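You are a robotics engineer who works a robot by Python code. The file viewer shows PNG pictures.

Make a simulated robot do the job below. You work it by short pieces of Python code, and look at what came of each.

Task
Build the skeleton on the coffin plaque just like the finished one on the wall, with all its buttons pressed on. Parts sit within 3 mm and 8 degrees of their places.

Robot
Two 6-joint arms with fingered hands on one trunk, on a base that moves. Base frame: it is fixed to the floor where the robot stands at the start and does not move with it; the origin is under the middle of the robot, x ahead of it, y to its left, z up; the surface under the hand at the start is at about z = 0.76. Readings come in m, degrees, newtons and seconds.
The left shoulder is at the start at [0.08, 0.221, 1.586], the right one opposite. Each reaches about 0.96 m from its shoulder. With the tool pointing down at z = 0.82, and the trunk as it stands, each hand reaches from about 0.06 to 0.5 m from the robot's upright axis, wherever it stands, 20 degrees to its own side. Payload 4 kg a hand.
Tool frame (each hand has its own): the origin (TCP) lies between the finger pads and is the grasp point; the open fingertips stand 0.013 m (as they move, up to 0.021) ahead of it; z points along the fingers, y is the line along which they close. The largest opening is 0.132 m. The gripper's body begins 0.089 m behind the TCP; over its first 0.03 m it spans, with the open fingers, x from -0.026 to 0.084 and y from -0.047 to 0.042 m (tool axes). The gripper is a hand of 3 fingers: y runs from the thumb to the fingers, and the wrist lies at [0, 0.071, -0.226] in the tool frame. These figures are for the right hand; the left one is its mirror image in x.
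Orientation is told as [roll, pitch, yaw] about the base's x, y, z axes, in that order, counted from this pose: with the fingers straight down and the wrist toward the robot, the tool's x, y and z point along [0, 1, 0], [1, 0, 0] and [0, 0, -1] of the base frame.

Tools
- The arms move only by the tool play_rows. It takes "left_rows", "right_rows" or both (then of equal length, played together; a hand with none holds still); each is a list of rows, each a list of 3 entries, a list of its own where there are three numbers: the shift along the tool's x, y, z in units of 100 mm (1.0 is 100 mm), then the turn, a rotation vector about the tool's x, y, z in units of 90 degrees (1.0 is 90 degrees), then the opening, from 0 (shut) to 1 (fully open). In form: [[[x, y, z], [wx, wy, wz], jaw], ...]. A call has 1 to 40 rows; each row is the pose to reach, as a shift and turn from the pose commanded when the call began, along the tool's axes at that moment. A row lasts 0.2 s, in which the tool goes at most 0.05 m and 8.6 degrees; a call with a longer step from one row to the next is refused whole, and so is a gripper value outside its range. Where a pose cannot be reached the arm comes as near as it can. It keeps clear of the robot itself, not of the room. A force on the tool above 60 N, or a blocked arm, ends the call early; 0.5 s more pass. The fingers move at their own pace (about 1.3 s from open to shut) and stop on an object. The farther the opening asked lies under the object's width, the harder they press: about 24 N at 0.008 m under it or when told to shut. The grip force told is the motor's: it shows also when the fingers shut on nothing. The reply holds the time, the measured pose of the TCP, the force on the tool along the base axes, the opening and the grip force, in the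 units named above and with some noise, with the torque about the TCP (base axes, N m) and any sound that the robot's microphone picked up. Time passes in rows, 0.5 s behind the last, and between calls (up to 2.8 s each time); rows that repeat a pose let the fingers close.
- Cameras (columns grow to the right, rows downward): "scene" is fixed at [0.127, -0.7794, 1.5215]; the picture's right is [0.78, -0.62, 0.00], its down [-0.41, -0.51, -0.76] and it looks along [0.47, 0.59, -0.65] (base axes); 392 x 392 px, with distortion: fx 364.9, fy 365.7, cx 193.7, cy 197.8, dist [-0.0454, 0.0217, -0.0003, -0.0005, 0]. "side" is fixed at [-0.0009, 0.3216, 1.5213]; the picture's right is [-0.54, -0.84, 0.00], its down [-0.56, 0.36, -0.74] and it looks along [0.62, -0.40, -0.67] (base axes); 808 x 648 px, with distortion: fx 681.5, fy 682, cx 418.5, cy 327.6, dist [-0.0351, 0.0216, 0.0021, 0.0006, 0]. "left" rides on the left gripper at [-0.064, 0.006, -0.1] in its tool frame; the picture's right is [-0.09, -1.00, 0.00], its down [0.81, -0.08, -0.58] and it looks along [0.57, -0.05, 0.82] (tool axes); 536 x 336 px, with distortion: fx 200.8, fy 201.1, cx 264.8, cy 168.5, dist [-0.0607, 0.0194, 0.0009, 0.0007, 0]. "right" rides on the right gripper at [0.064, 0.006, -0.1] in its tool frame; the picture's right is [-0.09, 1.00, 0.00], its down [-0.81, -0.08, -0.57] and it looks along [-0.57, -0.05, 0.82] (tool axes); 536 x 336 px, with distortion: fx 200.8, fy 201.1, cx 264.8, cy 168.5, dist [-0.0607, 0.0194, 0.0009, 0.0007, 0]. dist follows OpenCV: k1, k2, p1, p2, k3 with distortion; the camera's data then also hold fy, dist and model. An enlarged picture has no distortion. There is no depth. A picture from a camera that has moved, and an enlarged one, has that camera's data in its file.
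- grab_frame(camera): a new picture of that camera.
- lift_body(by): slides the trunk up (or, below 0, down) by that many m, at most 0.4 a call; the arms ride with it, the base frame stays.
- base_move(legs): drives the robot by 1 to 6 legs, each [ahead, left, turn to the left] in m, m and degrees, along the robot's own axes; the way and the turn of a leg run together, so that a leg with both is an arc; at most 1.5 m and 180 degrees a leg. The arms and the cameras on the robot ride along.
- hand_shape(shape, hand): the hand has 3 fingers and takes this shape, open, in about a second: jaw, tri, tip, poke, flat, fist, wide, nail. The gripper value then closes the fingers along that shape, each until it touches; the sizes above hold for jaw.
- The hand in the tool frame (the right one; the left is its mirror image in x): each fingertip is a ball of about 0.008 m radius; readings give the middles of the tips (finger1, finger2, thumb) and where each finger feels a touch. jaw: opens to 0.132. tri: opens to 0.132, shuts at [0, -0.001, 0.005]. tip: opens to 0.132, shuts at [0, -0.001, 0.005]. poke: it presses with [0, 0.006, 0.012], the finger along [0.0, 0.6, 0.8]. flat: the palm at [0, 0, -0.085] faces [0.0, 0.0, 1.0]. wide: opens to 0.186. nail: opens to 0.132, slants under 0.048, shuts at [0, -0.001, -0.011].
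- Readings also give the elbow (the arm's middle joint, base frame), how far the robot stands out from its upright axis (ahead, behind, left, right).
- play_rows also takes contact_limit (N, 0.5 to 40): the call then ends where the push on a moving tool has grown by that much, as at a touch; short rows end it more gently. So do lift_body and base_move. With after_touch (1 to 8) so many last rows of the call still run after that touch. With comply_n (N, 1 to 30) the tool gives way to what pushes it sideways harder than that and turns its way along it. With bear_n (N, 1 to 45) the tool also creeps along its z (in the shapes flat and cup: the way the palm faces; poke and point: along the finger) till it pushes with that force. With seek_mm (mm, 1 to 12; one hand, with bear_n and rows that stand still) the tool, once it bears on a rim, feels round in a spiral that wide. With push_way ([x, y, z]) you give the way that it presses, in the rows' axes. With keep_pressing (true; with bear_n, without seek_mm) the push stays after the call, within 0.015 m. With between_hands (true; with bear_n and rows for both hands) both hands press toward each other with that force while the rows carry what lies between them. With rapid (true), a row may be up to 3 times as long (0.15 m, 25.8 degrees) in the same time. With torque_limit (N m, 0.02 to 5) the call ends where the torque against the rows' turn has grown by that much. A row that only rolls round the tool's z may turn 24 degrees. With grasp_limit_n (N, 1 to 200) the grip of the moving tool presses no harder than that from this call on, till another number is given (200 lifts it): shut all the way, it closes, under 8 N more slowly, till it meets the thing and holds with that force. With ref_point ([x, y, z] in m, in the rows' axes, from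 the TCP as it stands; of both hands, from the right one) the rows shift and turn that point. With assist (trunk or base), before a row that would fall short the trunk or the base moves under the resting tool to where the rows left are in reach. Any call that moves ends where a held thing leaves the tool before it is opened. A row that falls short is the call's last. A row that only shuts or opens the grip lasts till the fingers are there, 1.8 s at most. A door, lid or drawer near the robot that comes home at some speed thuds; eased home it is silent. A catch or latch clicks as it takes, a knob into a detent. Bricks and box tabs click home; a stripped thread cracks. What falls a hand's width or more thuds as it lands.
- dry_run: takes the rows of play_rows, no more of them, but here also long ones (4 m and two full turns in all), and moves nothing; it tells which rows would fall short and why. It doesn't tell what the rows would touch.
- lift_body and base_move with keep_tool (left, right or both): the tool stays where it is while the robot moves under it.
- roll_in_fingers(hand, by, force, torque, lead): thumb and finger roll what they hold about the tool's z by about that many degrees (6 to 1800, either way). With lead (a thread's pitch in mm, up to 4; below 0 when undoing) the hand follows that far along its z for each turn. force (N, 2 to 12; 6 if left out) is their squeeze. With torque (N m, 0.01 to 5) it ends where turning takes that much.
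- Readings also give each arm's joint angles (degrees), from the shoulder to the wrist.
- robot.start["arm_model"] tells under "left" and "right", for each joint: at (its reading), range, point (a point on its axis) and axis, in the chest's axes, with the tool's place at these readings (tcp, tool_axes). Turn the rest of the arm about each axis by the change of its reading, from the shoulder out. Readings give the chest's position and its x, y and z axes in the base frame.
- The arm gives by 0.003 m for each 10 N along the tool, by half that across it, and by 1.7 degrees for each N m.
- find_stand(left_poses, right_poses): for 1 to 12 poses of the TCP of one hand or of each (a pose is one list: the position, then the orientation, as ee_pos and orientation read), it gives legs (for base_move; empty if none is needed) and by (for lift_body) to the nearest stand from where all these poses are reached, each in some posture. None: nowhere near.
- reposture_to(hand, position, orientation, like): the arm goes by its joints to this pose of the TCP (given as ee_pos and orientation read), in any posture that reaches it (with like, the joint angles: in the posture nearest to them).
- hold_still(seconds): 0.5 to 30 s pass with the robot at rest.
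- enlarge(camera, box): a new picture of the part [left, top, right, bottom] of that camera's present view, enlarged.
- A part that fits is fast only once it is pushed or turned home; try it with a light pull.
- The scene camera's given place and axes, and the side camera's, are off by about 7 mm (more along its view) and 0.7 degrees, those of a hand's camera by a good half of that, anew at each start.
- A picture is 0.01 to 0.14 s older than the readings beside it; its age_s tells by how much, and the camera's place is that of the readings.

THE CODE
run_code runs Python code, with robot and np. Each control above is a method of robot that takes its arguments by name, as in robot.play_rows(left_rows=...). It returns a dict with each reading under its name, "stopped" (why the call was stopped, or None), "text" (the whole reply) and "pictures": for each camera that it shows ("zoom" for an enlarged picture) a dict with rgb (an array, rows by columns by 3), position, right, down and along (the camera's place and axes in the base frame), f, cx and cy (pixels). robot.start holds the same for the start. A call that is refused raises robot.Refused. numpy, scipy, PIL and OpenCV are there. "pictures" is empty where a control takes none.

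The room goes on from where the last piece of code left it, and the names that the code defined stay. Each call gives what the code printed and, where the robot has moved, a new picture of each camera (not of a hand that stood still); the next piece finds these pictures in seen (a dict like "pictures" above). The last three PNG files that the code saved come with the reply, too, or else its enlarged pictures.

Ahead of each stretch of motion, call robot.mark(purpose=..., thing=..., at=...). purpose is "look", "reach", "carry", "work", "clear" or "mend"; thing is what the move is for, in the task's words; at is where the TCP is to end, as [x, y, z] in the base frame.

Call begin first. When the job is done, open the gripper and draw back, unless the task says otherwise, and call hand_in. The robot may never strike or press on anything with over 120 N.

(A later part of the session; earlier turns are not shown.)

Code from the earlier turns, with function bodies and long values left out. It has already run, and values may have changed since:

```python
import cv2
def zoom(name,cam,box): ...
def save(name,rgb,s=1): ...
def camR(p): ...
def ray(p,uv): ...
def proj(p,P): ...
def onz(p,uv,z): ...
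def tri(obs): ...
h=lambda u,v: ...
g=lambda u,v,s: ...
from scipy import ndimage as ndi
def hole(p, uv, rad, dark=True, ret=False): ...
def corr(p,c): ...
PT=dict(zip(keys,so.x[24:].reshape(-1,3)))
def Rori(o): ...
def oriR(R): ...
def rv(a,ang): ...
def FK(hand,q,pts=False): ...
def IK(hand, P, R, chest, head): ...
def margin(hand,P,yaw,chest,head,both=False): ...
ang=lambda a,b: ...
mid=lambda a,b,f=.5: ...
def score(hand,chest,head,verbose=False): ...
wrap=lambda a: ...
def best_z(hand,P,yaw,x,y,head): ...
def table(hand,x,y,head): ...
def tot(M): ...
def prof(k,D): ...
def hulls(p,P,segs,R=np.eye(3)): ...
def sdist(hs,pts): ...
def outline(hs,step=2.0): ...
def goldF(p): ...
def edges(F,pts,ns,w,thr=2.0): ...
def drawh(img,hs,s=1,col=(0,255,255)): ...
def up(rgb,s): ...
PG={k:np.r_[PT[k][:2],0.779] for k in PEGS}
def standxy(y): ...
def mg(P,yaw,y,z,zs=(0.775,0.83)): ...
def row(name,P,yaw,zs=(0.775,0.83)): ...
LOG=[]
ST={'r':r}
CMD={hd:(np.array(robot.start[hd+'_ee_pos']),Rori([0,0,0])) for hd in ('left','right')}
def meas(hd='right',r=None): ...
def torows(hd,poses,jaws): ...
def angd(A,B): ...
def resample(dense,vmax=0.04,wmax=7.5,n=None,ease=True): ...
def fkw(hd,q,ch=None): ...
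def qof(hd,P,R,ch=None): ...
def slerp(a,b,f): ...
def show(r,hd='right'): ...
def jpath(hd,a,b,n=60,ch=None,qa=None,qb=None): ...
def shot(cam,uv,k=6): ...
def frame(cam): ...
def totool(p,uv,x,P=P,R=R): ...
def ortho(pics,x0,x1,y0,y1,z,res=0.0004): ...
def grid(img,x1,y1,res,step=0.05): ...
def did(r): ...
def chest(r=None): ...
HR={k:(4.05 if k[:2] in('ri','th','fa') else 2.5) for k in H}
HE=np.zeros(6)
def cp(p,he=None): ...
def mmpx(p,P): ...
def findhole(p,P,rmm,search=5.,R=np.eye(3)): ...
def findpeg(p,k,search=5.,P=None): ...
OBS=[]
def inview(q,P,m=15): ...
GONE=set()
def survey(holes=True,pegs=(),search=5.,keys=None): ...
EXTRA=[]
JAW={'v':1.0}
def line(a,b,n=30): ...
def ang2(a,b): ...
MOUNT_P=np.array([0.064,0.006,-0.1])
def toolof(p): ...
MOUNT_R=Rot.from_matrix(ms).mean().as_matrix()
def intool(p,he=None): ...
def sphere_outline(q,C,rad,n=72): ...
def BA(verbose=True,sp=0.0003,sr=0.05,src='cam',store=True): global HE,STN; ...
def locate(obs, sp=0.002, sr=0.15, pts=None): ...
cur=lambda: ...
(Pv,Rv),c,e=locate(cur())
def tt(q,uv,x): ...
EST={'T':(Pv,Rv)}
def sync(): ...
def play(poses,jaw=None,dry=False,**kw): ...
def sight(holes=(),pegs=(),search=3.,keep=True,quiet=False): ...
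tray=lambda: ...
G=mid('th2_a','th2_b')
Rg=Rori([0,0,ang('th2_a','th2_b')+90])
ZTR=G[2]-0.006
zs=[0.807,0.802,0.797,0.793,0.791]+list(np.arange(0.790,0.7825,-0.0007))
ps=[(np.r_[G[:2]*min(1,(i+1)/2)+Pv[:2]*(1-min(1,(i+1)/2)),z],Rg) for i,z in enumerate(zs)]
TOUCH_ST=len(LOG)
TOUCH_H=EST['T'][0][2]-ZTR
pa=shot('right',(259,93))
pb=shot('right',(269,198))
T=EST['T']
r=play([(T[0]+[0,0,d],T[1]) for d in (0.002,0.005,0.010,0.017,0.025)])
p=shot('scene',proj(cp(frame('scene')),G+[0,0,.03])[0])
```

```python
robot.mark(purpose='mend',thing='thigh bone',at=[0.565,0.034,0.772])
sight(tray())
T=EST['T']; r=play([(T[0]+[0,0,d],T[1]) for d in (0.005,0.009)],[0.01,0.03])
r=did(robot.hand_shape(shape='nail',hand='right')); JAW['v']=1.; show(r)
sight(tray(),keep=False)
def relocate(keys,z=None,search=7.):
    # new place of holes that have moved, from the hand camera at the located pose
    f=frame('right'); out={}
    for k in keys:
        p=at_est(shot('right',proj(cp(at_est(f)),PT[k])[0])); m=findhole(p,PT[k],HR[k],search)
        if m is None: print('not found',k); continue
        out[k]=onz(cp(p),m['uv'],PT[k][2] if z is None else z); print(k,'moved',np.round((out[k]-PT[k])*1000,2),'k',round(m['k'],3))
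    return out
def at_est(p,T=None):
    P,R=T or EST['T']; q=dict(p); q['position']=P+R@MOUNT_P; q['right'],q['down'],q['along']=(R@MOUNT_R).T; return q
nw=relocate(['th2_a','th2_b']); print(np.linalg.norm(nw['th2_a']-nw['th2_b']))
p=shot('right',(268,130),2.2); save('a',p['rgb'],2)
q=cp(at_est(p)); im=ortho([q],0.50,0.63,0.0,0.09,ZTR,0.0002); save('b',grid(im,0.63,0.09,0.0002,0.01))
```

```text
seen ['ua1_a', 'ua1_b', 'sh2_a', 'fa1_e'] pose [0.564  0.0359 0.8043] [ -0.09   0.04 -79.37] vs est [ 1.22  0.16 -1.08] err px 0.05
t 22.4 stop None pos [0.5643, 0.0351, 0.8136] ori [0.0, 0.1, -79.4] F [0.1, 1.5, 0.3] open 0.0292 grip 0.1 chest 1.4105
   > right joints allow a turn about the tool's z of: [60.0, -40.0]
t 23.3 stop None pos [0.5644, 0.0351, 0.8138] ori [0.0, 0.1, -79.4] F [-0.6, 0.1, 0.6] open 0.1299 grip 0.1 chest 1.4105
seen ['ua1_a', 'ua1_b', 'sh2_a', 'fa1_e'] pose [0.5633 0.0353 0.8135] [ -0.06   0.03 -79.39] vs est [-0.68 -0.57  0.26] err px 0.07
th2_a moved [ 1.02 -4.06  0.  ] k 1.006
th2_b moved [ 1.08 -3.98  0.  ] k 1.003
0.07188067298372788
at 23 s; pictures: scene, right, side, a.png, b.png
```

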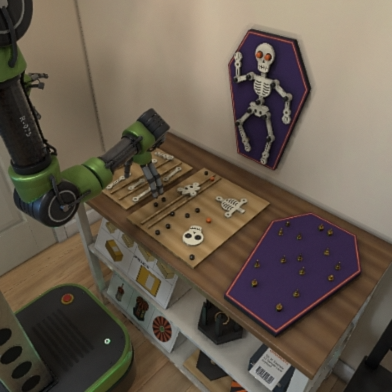

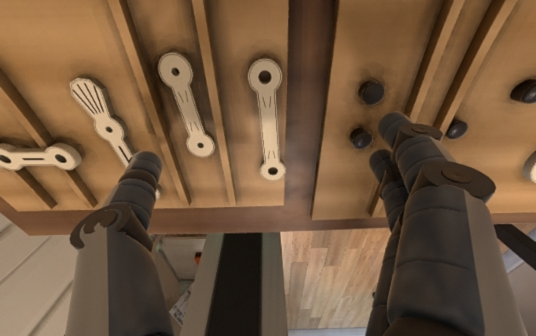

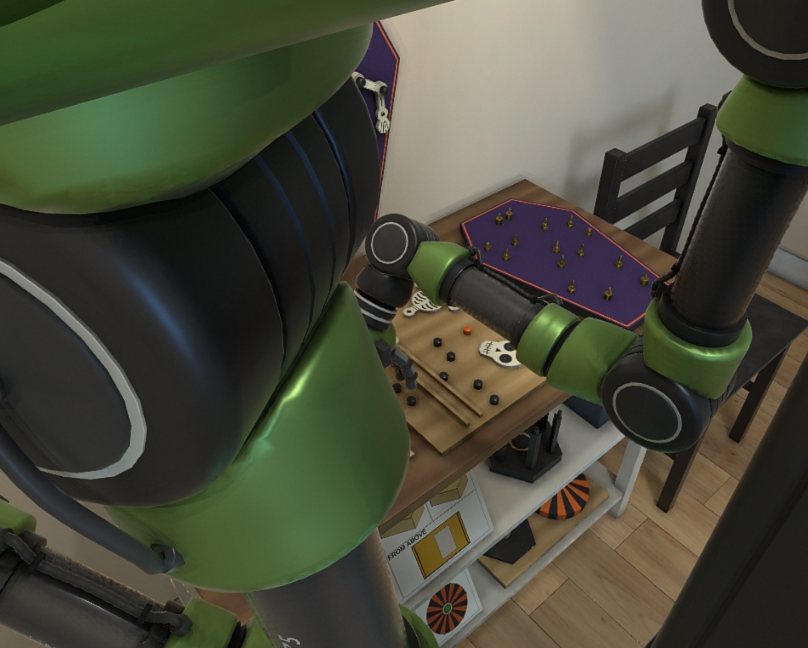

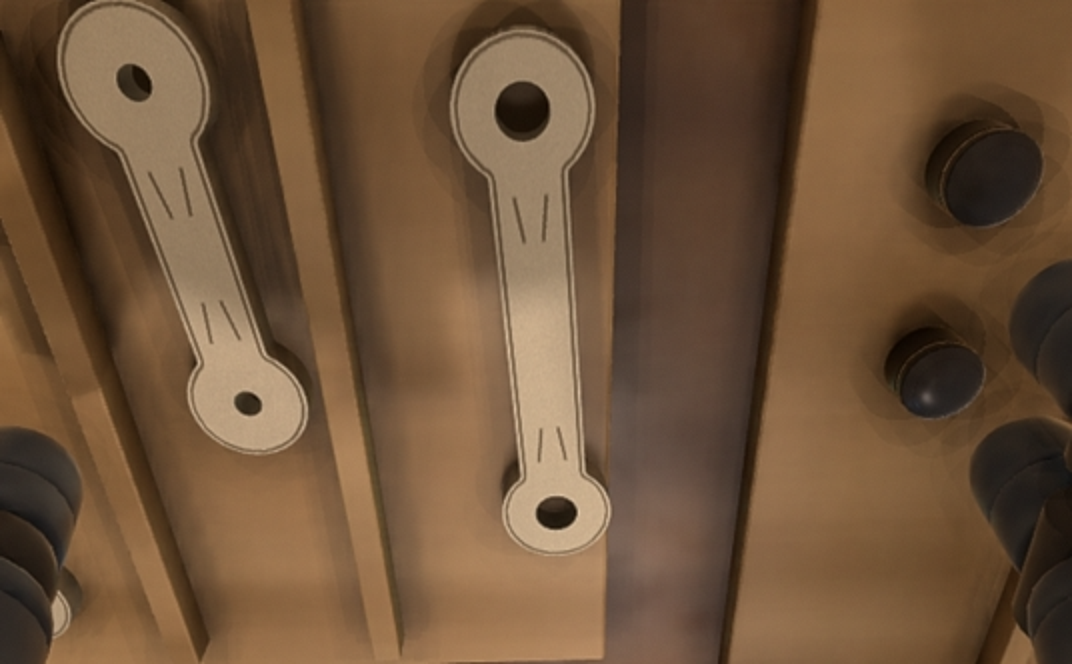

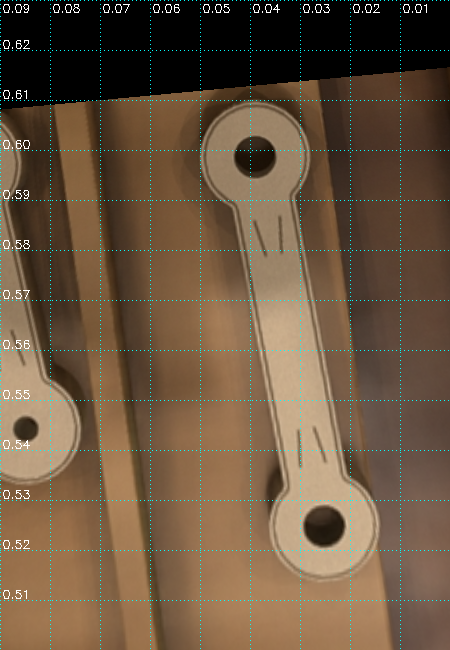

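```python
for o in [o for o in OBS if o[1][:3]=='th2' and o[0]['st']>TOUCH_ST]: OBS.remove(o)
hez=(MOUNT_R@HE[:3])[2]+0.0144-TOUCH_H; print(MOUNT_R@HE[:3],hez)
EXTRA[:]=[lambda he,P:((MOUNT_R@he[:3])[2]-(hez-0.0002))/0.0002]
BA(sp=0.0012,sr=0.08); print(MOUNT_R@HE[:3])
sight(tray(),keep=False); nw=relocate(['th2_a','th2_b']); ZTR=PT['th2_a'][2]-0.006
def tips_overlay(p,tips,s=2):
    img=up(p['rgb'],s)
    for tp in tips:
        uv,_=sphere_outline(intool(p),np.array(tp),0.0082,120)
        for u,v in (uv+.5)*s-.5: cv2.circle(img,(int(round(u)),int(round(v))),1,(0,255,255),-1)
    return img
tp=ST['r']['right_fingertips']; print(tp)
save('a',np.hstack([tips_overlay(shot('right',(145,170)),tp,1),tips_overlay(shot('right',(400,145)),tp,1)]))
G=(nw['th2_a']+nw['th2_b'])/2; Rg=Rori([0,0,ang2(nw['th2_a'],nw['th2_b'])+90]); G=G-Rg[:,1]*0.0023
T=EST['T']; tg=(np.r_[G[:2],ZTR+0.013],Rg)
ps=resample(line(T,tg),n=8)
r=play(ps,[0.11,0.09,0.07,0.05,0.03,0.017,0.017,0.017]); print(r['right_fingertips'])
sight(tray()); print(EST['T'][0]-tg[0])
save('b',tips_overlay(shot('right',(268,150),3),r['right_fingertips']))
p=shot('scene',proj(cp(frame('scene')),G+[0,0,.01])[0]); save('c',p['rgb'],2)
```

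```text
[-0.0033 -0.001   0.0031] 0.005536817142479548
cam cost 34.3 n 160 rms px [0.08, 0.07, 0.03, 0.07]
HE [-0.7453 -0.0077  6.4906] [ 0.0459  0.0713 -0.0318] sd [1.0029 0.8374 0.6069] [0.0601 0.0861 0.1135]
1 [ 0.91 -0.54 -0.49] [-0.028  0.012 -0.069]
2 [0.76 0.13 0.56] [ 0.022 -0.021  0.006]
4 [0.38 0.51 0.45] [-0.001  0.009 -0.003]
5 [ 0.58 -1.38 -0.93] [ 0.009 -0.057 -0.035]
6 [-0.18  0.96  0.38] [-0.025 -0.008  0.035]
7 [-0.09  0.9   0.41] [-0.017  0.001  0.033]
8 [0.17 0.71 0.02] [-0.011  0.016 -0.   ]
9 [-1.18 -0.25 -0.51] [0.048 0.007 0.033]
10 [-0.57 -0.64  0.09] [-0.035  0.016  0.003]
z flat 0.7749567927158147 plaque 0.7779568795420736 th2 72.0
worst [('right', 1, 'knL', 0.4), ('side', 0, 'knL', 0.4), ('right', 4, 'ua1_b', 0.3), ('scene', 1, 'wrL', 0.2), ('right', 5, 'ua1_b', 0.2)]
[-0.0036 -0.0011  0.0053]
seen ['ua1_a', 'ua1_b', 'sh2_a', 'fa1_e'] pose [0.5638 0.0351 0.8136] [ -0.06  -0.   -79.4 ] vs est [ 0.53 -0.17  0.11] err px 0.07
th2_a moved [ 1.03 -4.1   0.  ] k 1.007
th2_b moved [ 1.01 -4.05  0.  ] k 1.004
[[0.0116, 0.0716, 0.0055], [-0.0124, 0.0716, 0.0063], [0.0004, -0.0736, 0.0038]]
t 25.6 stop None pos [0.5659, 0.0336, 0.7829] ori [0.0, 0.1, -79.4] F [-0.4, -0.4, -0.1] open 0.024 grip 1.1 chest 1.4105
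   > right joints allow a turn about the tool's z of: [60.0, -40.0]
[[0.0119, 0.0205, -0.0111], [-0.0114, 0.0196, -0.0116], [-0.0001, -0.0193, -0.0133]]
seen ['ua1_a', 'ua1_b', 'sh2_a', 'fa1_e'] pose [0.5641 0.0359 0.7818] [ -0.06   0.   -79.4 ] vs est [ 0.11  1.34 -0.19] err px 0.06
[ 0.0001  0.0013 -0.0002]
at 26 s; pictures: scene, right, side, a.png, b.png, c.png
```

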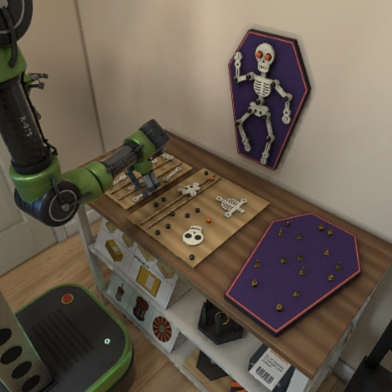

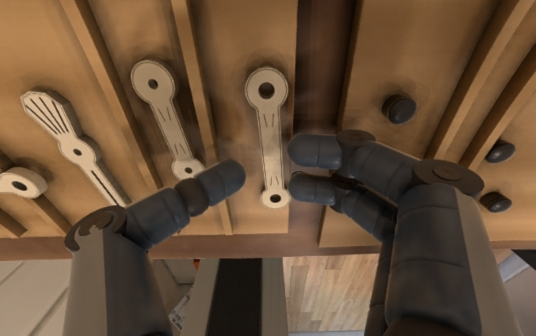

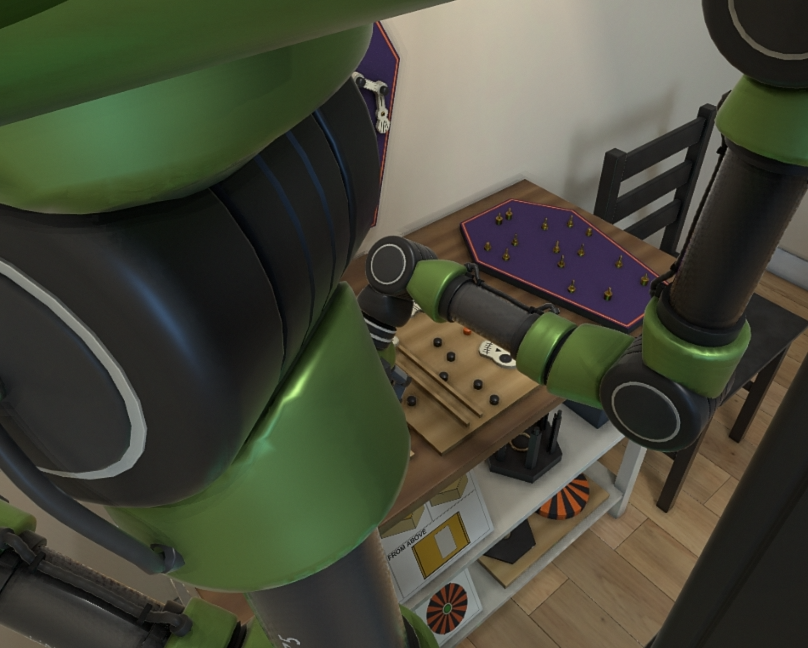

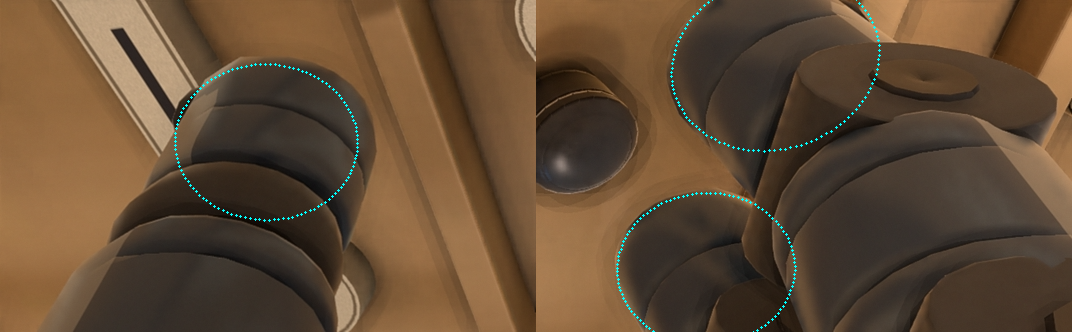

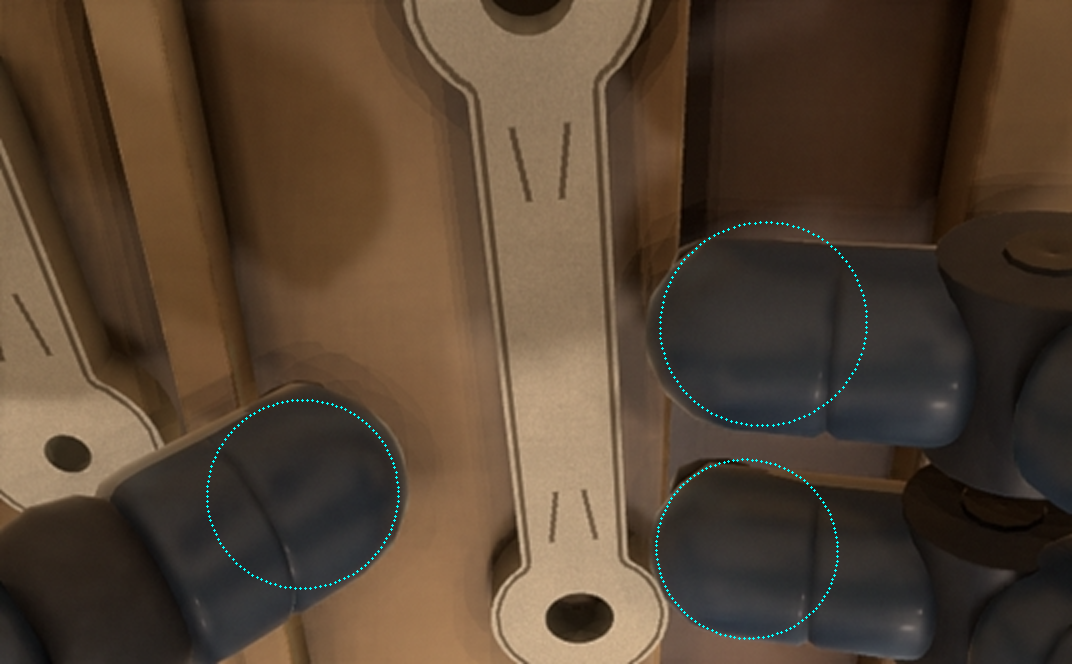

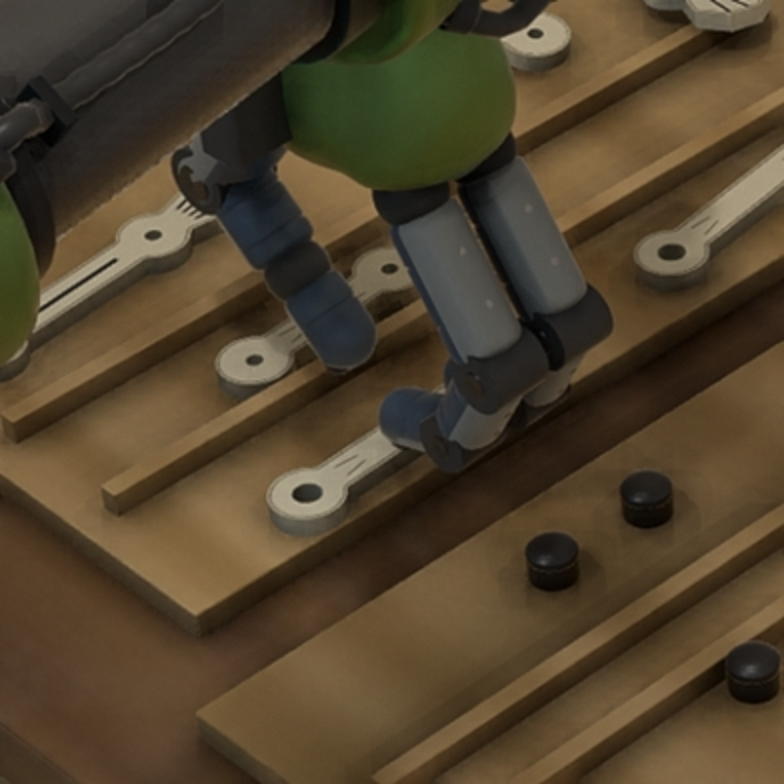

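```python
T=EST['T']
zs=[0.010,0.007,0.0045,0.003]+list(np.arange(0.002,-0.0035,-0.0007))
ps=[(np.r_[G[:2],ZTR+z],Rg) for z in zs]
r=play(ps,contact_limit=2.5); print(r['right_fingertips'])
sight(tray()); print('TCP over tray',EST['T'][0][2]-ZTR, EST['T'][0][:2]-G[:2])
save('a',tips_overlay(shot('right',(268,165),3),r['right_fingertips']))
```

```text
t 28.9 stop stopped in row 12 (right hand): the force on the tool changed by as much as was asked; the commanded pose now lies on the row's line, as far along as the tool got pos [0.566, 0.033, 0.767] ori [0.0, 0.1, -79.4] F [0.5, 0.5, 1.9] open 0.0166 grip 0.1 chest 1.4105
   > right_touch: [-, -, [0.0006, -0.0163, -0.001]]
   > right joints allow a turn about the tool's z of: [60.0, -50.0]
   > stopped in row 12 (right hand): the force on the tool changed by as much as was asked; the commanded pose now lies on the row's line, as far along as the tool got
[[0.0127, 0.016, -0.011], [-0.0121, 0.016, -0.009], [0.0001, -0.0168, -0.0122]]
seen ['ua1_a', 'sh2_a'] pose [0.5645 0.0345 0.7676] [ -0.04   0.04 -79.4 ] vs est [ 0.32 -0.84  1.71] err px 0.01
TCP over tray -0.0013796146004512178 [ 0.0005 -0.0001]
at 29 s; pictures: scene, right, side, a.png
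```

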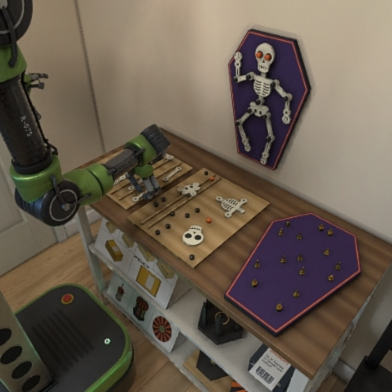

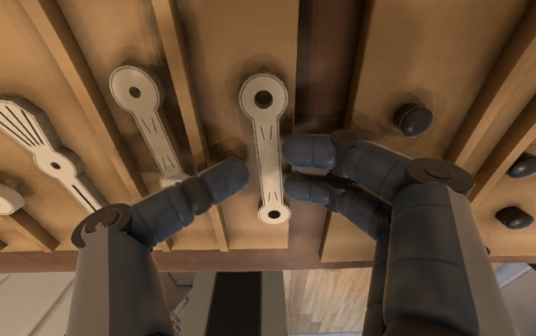

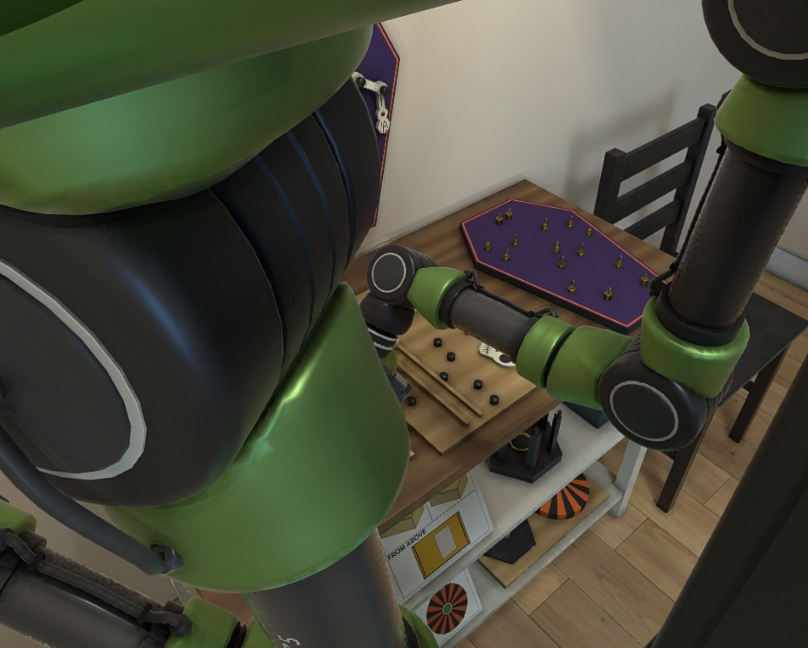

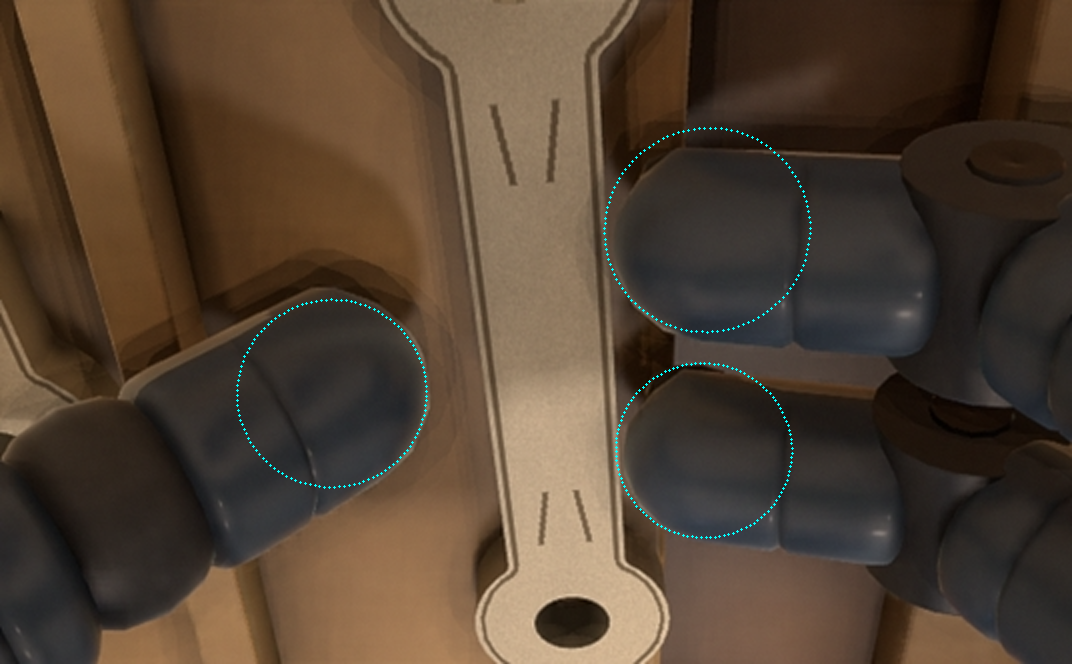

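```python
T=EST['T']
r=play([T,T],[0,0],grasp_limit_n=3,bear_n=3); print(r['right_fingertips'])
sight(tray(),keep=False); print('TCP over tray',EST['T'][0][2]-ZTR, EST['T'][0][:2]-G[:2])
save('a',tips_overlay(shot('right',(268,165),3),r['right_fingertips']))
p=shot('scene',proj(cp(frame('scene')),G+[0,0,.005])[0]); save('c',p['rgb'][100:300,100:300],4)
```

```text
t 30.6 stop None pos [0.5659, 0.0334, 0.7667] ori [0.0, 0.1, -79.4] F [-0.4, 0.6, 3.5] open 0.0075 grip 3.4 chest 1.4106
   > left_mean force: [0.07, 0.11, -0.16]
   > right_mean force: [0.5, 0.24, 2.85]
   > right_touch: [[0.0126, 0.005, -0.0081], [-0.0105, 0.0046, -0.0076], [0.0001, -0.0069, -0.008]]
   > right joints allow a turn about the tool's z of: [60.0, -50.0]
[[0.0118, 0.0121, -0.0103], [-0.0125, 0.0109, -0.0111], [0.0004, -0.0121, -0.0129]]
seen ['ua1_a', 'sh2_a'] pose [0.5645 0.0349 0.7672] [ -0.01   0.   -79.41] vs est [ 0.01  0.06 -0.08] err px 0.01
TCP over tray -0.0017619283235037475 [0.0004 0.0004]
at 31 s; pictures: scene, right, side, a.png, c.png
```

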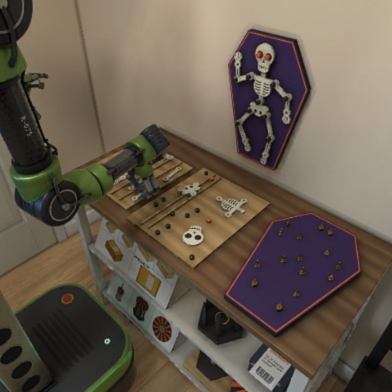

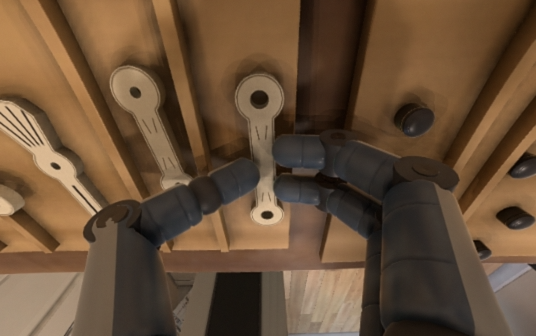

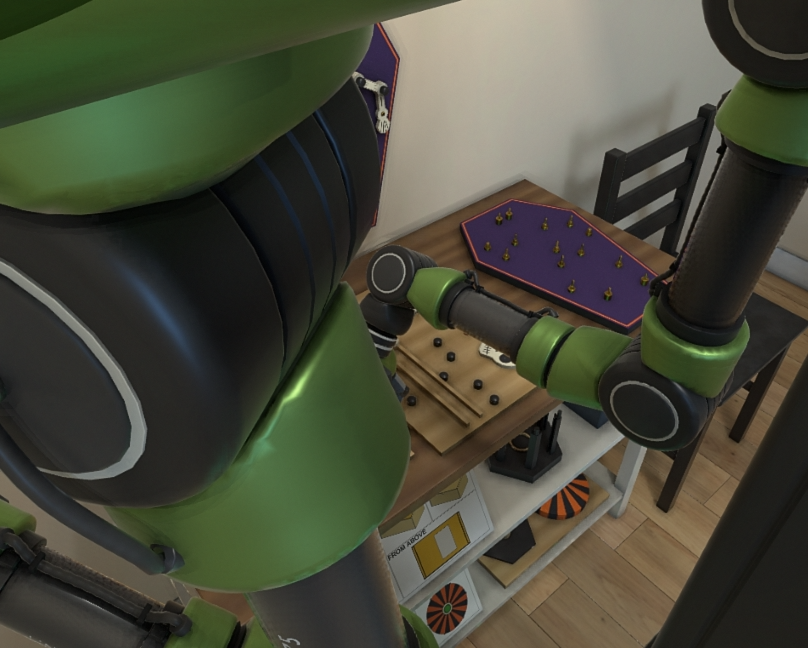

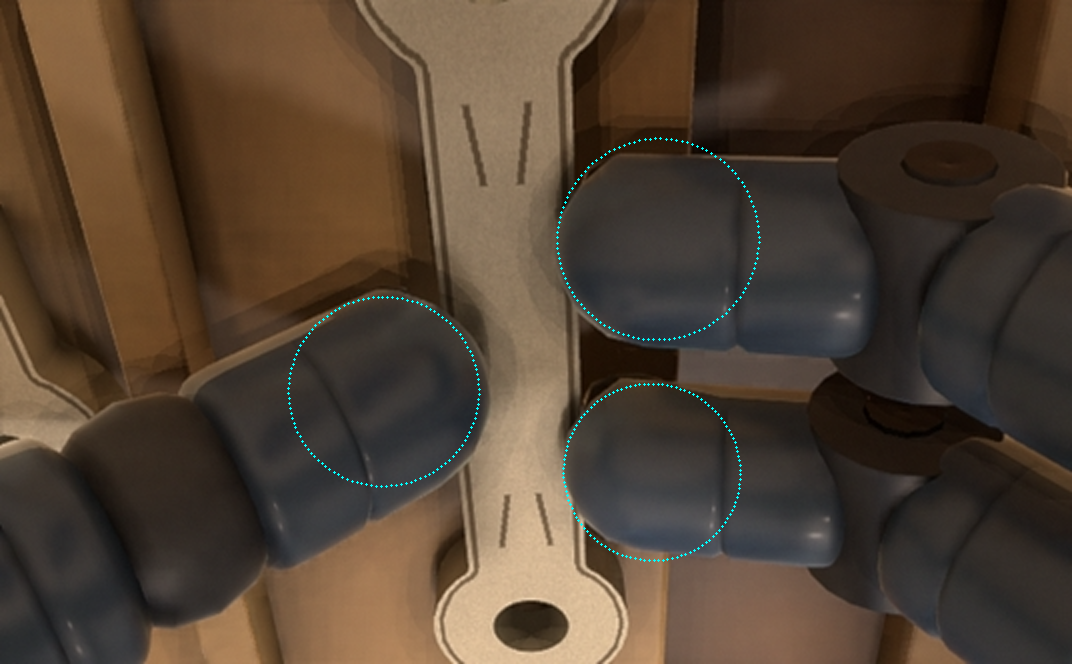

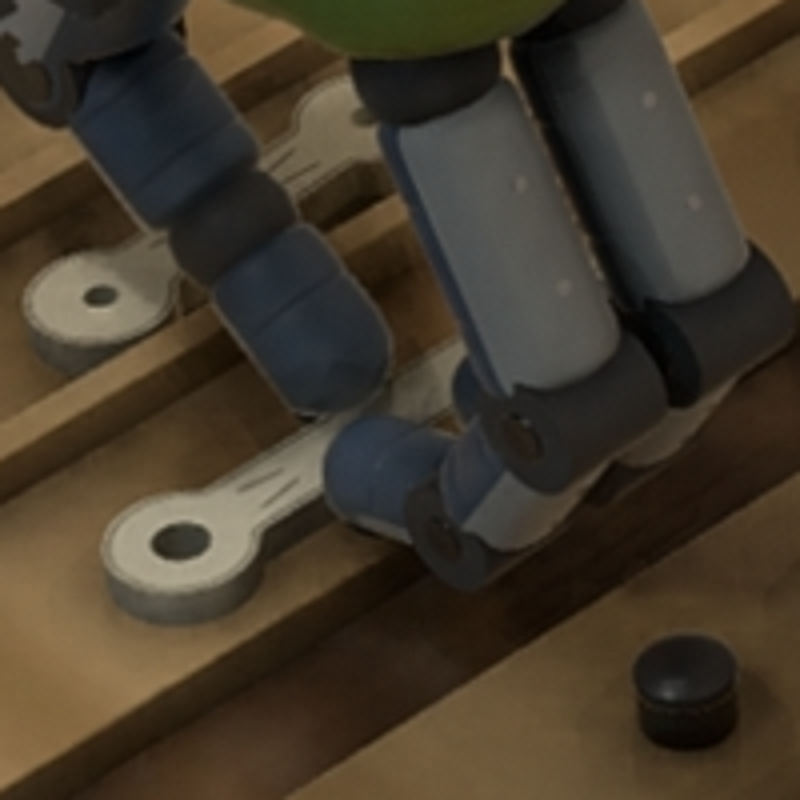

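```python
T=EST['T']
robot.mark(purpose='carry',thing='thigh bone',at=[0.662,-0.418,0.79])
r=play([(T[0]+[0,0,d],T[1]) for d in (0.001,0.003,0.005)]); print(r['right_fingertips'])
sight(tray(),keep=False); print('TCP over tray',EST['T'][0][2]-ZTR)
save('a',tips_overlay(shot('right',(268,165),3),r['right_fingertips']))
p=shot('scene',proj(cp(frame('scene')),G+[0,0,.005])[0]); save('c',p['rgb'][100:300,100:300],4)
```

```text
t 31.7 stop None pos [0.5651, 0.0354, 0.7714] ori [0.0, 0.1, -79.4] F [1.0, 0.1, 1.2] open 0.0059 grip 3.5 chest 1.4105
   > right_touch: [-, [-0.0075, 0.0042, -0.0039], [0.0001, -0.0077, -0.0033]]
   > right joints allow a turn about the tool's z of: [60.0, -50.0]
[[0.0117, 0.0093, -0.0125], [-0.0119, 0.0103, -0.0109], [-0.0007, -0.0122, -0.0124]]
seen ['ua1_a', 'sh2_a'] pose [0.5647 0.0356 0.7706] [ -0.01   0.   -79.4 ] vs est [ 0.28  0.71 -1.64] err px 0.0
TCP over tray 0.0016004158382415534
at 32 s; pictures: scene, right, side, a.png, c.png
```

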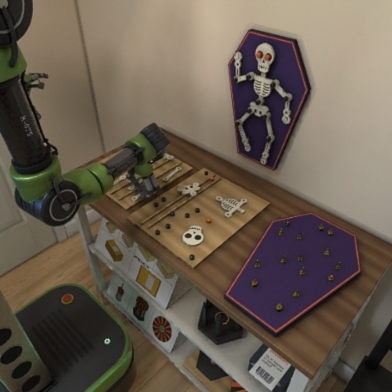

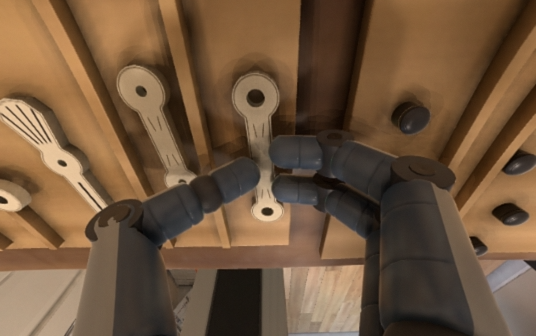

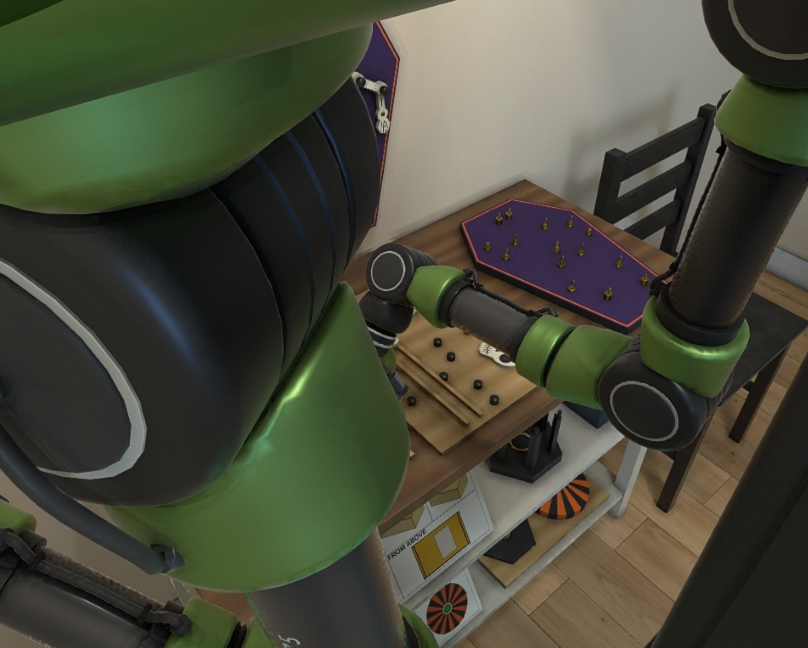

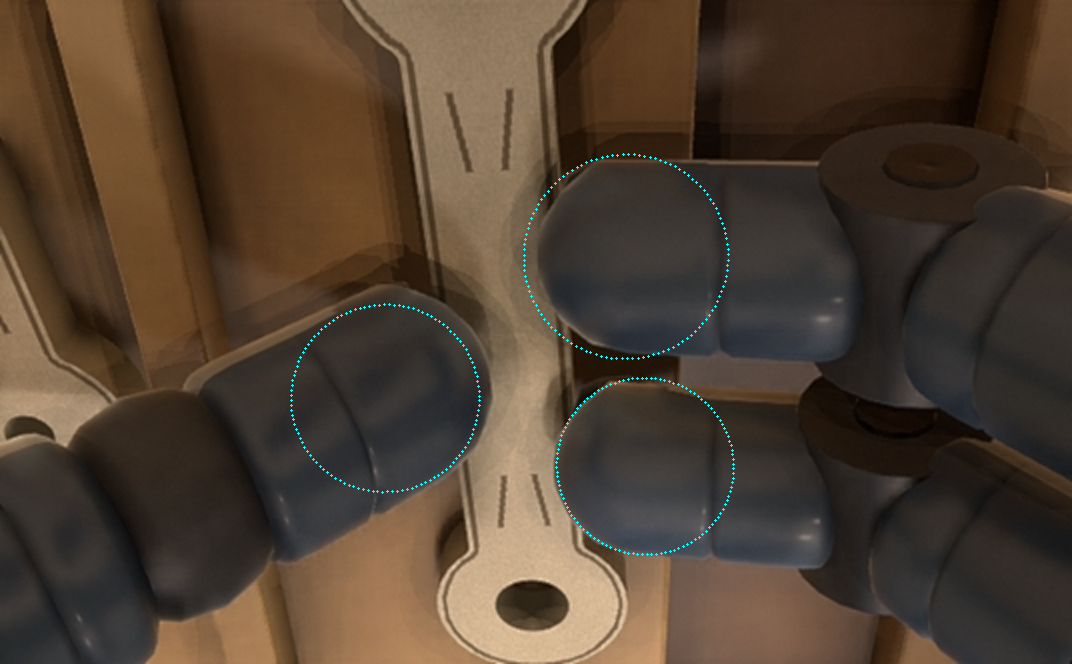

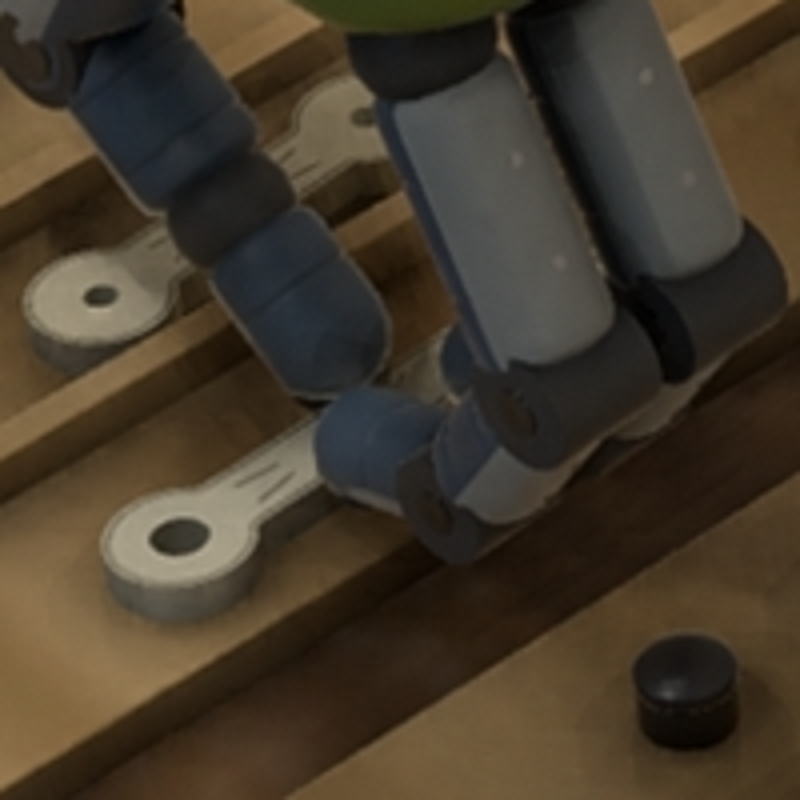

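```python
T=EST['T']
r=play([(T[0]+[0,0,d],T[1]) for d in (0.001,0.003,0.005)]); print(r['right_fingertips'])
sight(tray(),keep=False); print('TCP over tray',EST['T'][0][2]-ZTR)
save('a',tips_overlay(shot('right',(268,150),2.2),r['right_fingertips']))
p=shot('scene',proj(cp(frame('scene')),G+[0,0,.005])[0]); save('c',p['rgb'][80:300,100:320],4)
```

```text
t 32.7 stop None pos [0.566, 0.0335, 0.7752] ori [0.0, 0.1, -79.4] F [0.7, 0.3, 0.3] open 0.0055 grip 3.0 chest 1.4105
   > right_touch: [-, [-0.0071, 0.0037, -0.0042], [-0.0047, -0.0073, -0.0026]]
   > right joints allow a turn about the tool's z of: [60.0, -50.0]
[[0.0117, 0.0093, -0.0125], [-0.0125, 0.0097, -0.0113], [-0.0004, -0.0119, -0.0127]]
seen ['ua1_a', 'ua1_b', 'sh2_a'] pose [0.5648 0.0347 0.776 ] [ -0.07   0.04 -79.41] vs est [ 0.03 -0.89  0.39] err px 0.04
TCP over tray 0.0069905055604824184
at 33 s; pictures: scene, right, side, a.png, c.png
```

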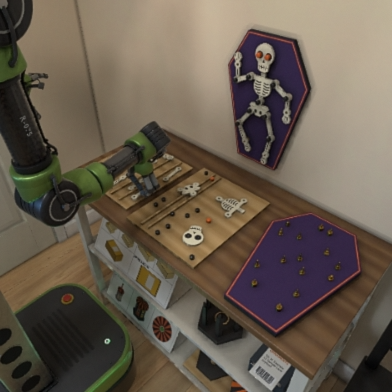

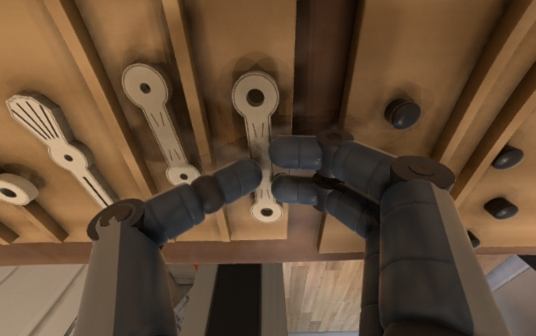

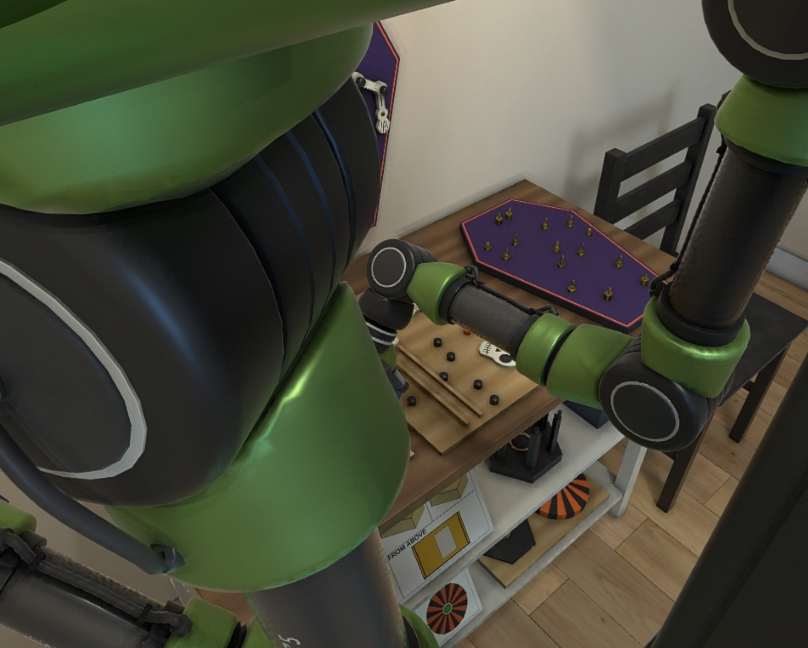

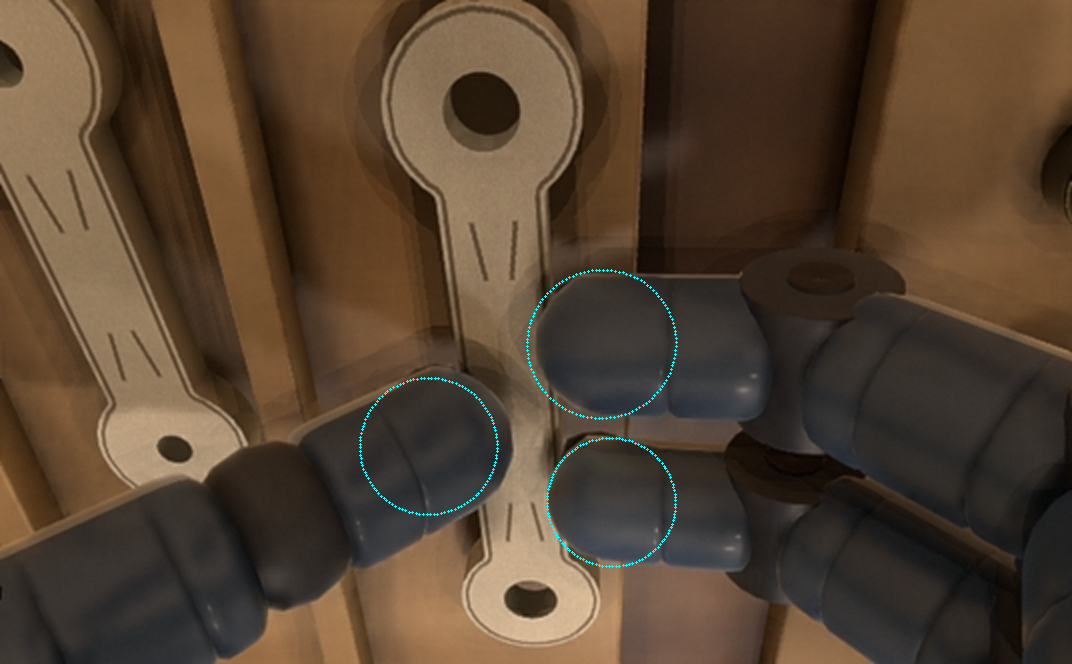

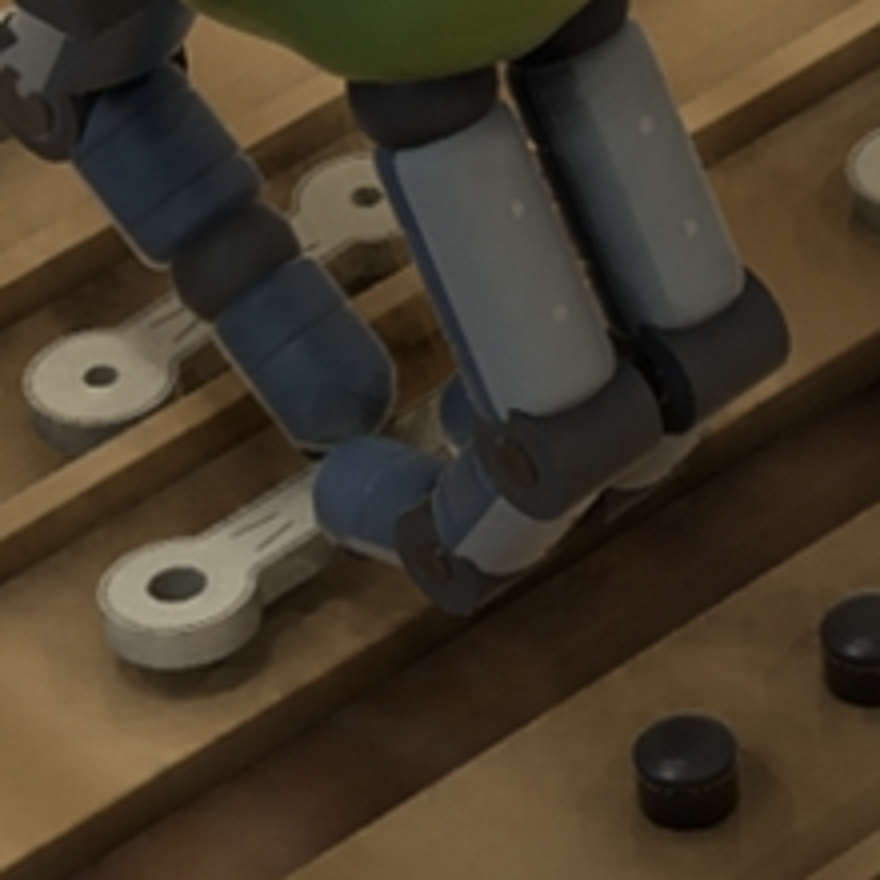

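```python
def radial(p,P,rs,R=np.eye(3),angs=None):
    angs=np.linspace(0,2*np.pi,72,endpoint=False) if angs is None else angs
    X=P+(np.stack([np.outer(np.cos(angs),rs),np.outer(np.sin(angs),rs),np.zeros((len(angs),len(rs)))],-1)/1000)@R.T
    uv=proj(p,X.reshape(-1,3)); return ndi.map_coordinates(p['rgb'].astype(float).mean(2),[uv[:,1],uv[:,0]],order=1,mode='nearest').reshape(len(angs),-1)
rs=np.arange(1.5,12.5,0.05)
for key in ('th2_a','ua1_a','sh2_a','fa1_e'):
    o=[o for o in OBS if o[1]==key and o[0]['cam']=='right' and o[0]['st']==7][0]; q=cp(corr(o[0],STN[7])); V=radial(q,PT[key],rs); v=np.median(V,0); gr=np.gradient(v)
    m=(rs>8)&(rs<10.2); print(key,'hole',rs[np.argmax(gr*(rs<6))].round(2),'line',rs[m][np.argmin(v[m])].round(2),'outer',rs[np.argmin(gr*(rs>10.1))].round(2), 'line by angle',np.round(rs[m][np.argmin(V[::8][:,m],1)],1))
o=[o for o in OBS if o[1]=='th2_a' and o[0]['st']==7][0]; q=cp(corr(o[0],STN[7])); d=PT['th2_b']-PT['th2_a']; d/=np.linalg.norm(d); nrm=np.cross([0,0,1],d)
ys=np.arange(-8,8,0.05); uv=proj(q,PT['th2_a']+d*0.0115+np.outer(ys,nrm)/1000); v=ndi.map_coordinates(q['rgb'].mean(2),[uv[:,1],uv[:,0]],order=1); print(np.round(v[::5]))
```

```text
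th2_a hole 4.05 line 9.75 outer 10.45 line by angle [ 9.8  9.8  9.6  9.7 10.2  8.   9.6  9.7  9.8]
ua1_a hole 2.5 line 9.7 outer 10.5 line by angle [ 9.7  9.7  9.8  9.7 10.   8.   9.8  9.6  9.6]
sh2_a hole 2.45 line 9.7 outer 10.5 line by angle [ 9.9  9.7  9.7  9.7 10.   8.5  9.8  9.7  9.6]
fa1_e hole 4.05 line 9.75 outer 10.45 line by angle [ 9.7  9.7 10.2  9.2  9.8  9.8  9.8  9.8  9.7]
[ 77.  77.  69.  59.  58.  59.  57.  54.  97. 133. 103.  70.  79. 128. 128. 123. 127. 128. 129. 127. 127. 129. 130. 129. 130. 131. 128. 125. 130. 128. 126.
 131. 129. 128. 131. 129. 130. 131. 130. 126. 129. 132. 132. 129. 130. 133. 131. 128. 125. 128. 129. 128.  84.  72. 103. 129. 103.  53.  55.  55.  55.  53.
  57.  66.]
at 33 s; pictures: none, as the robot has not moved
```

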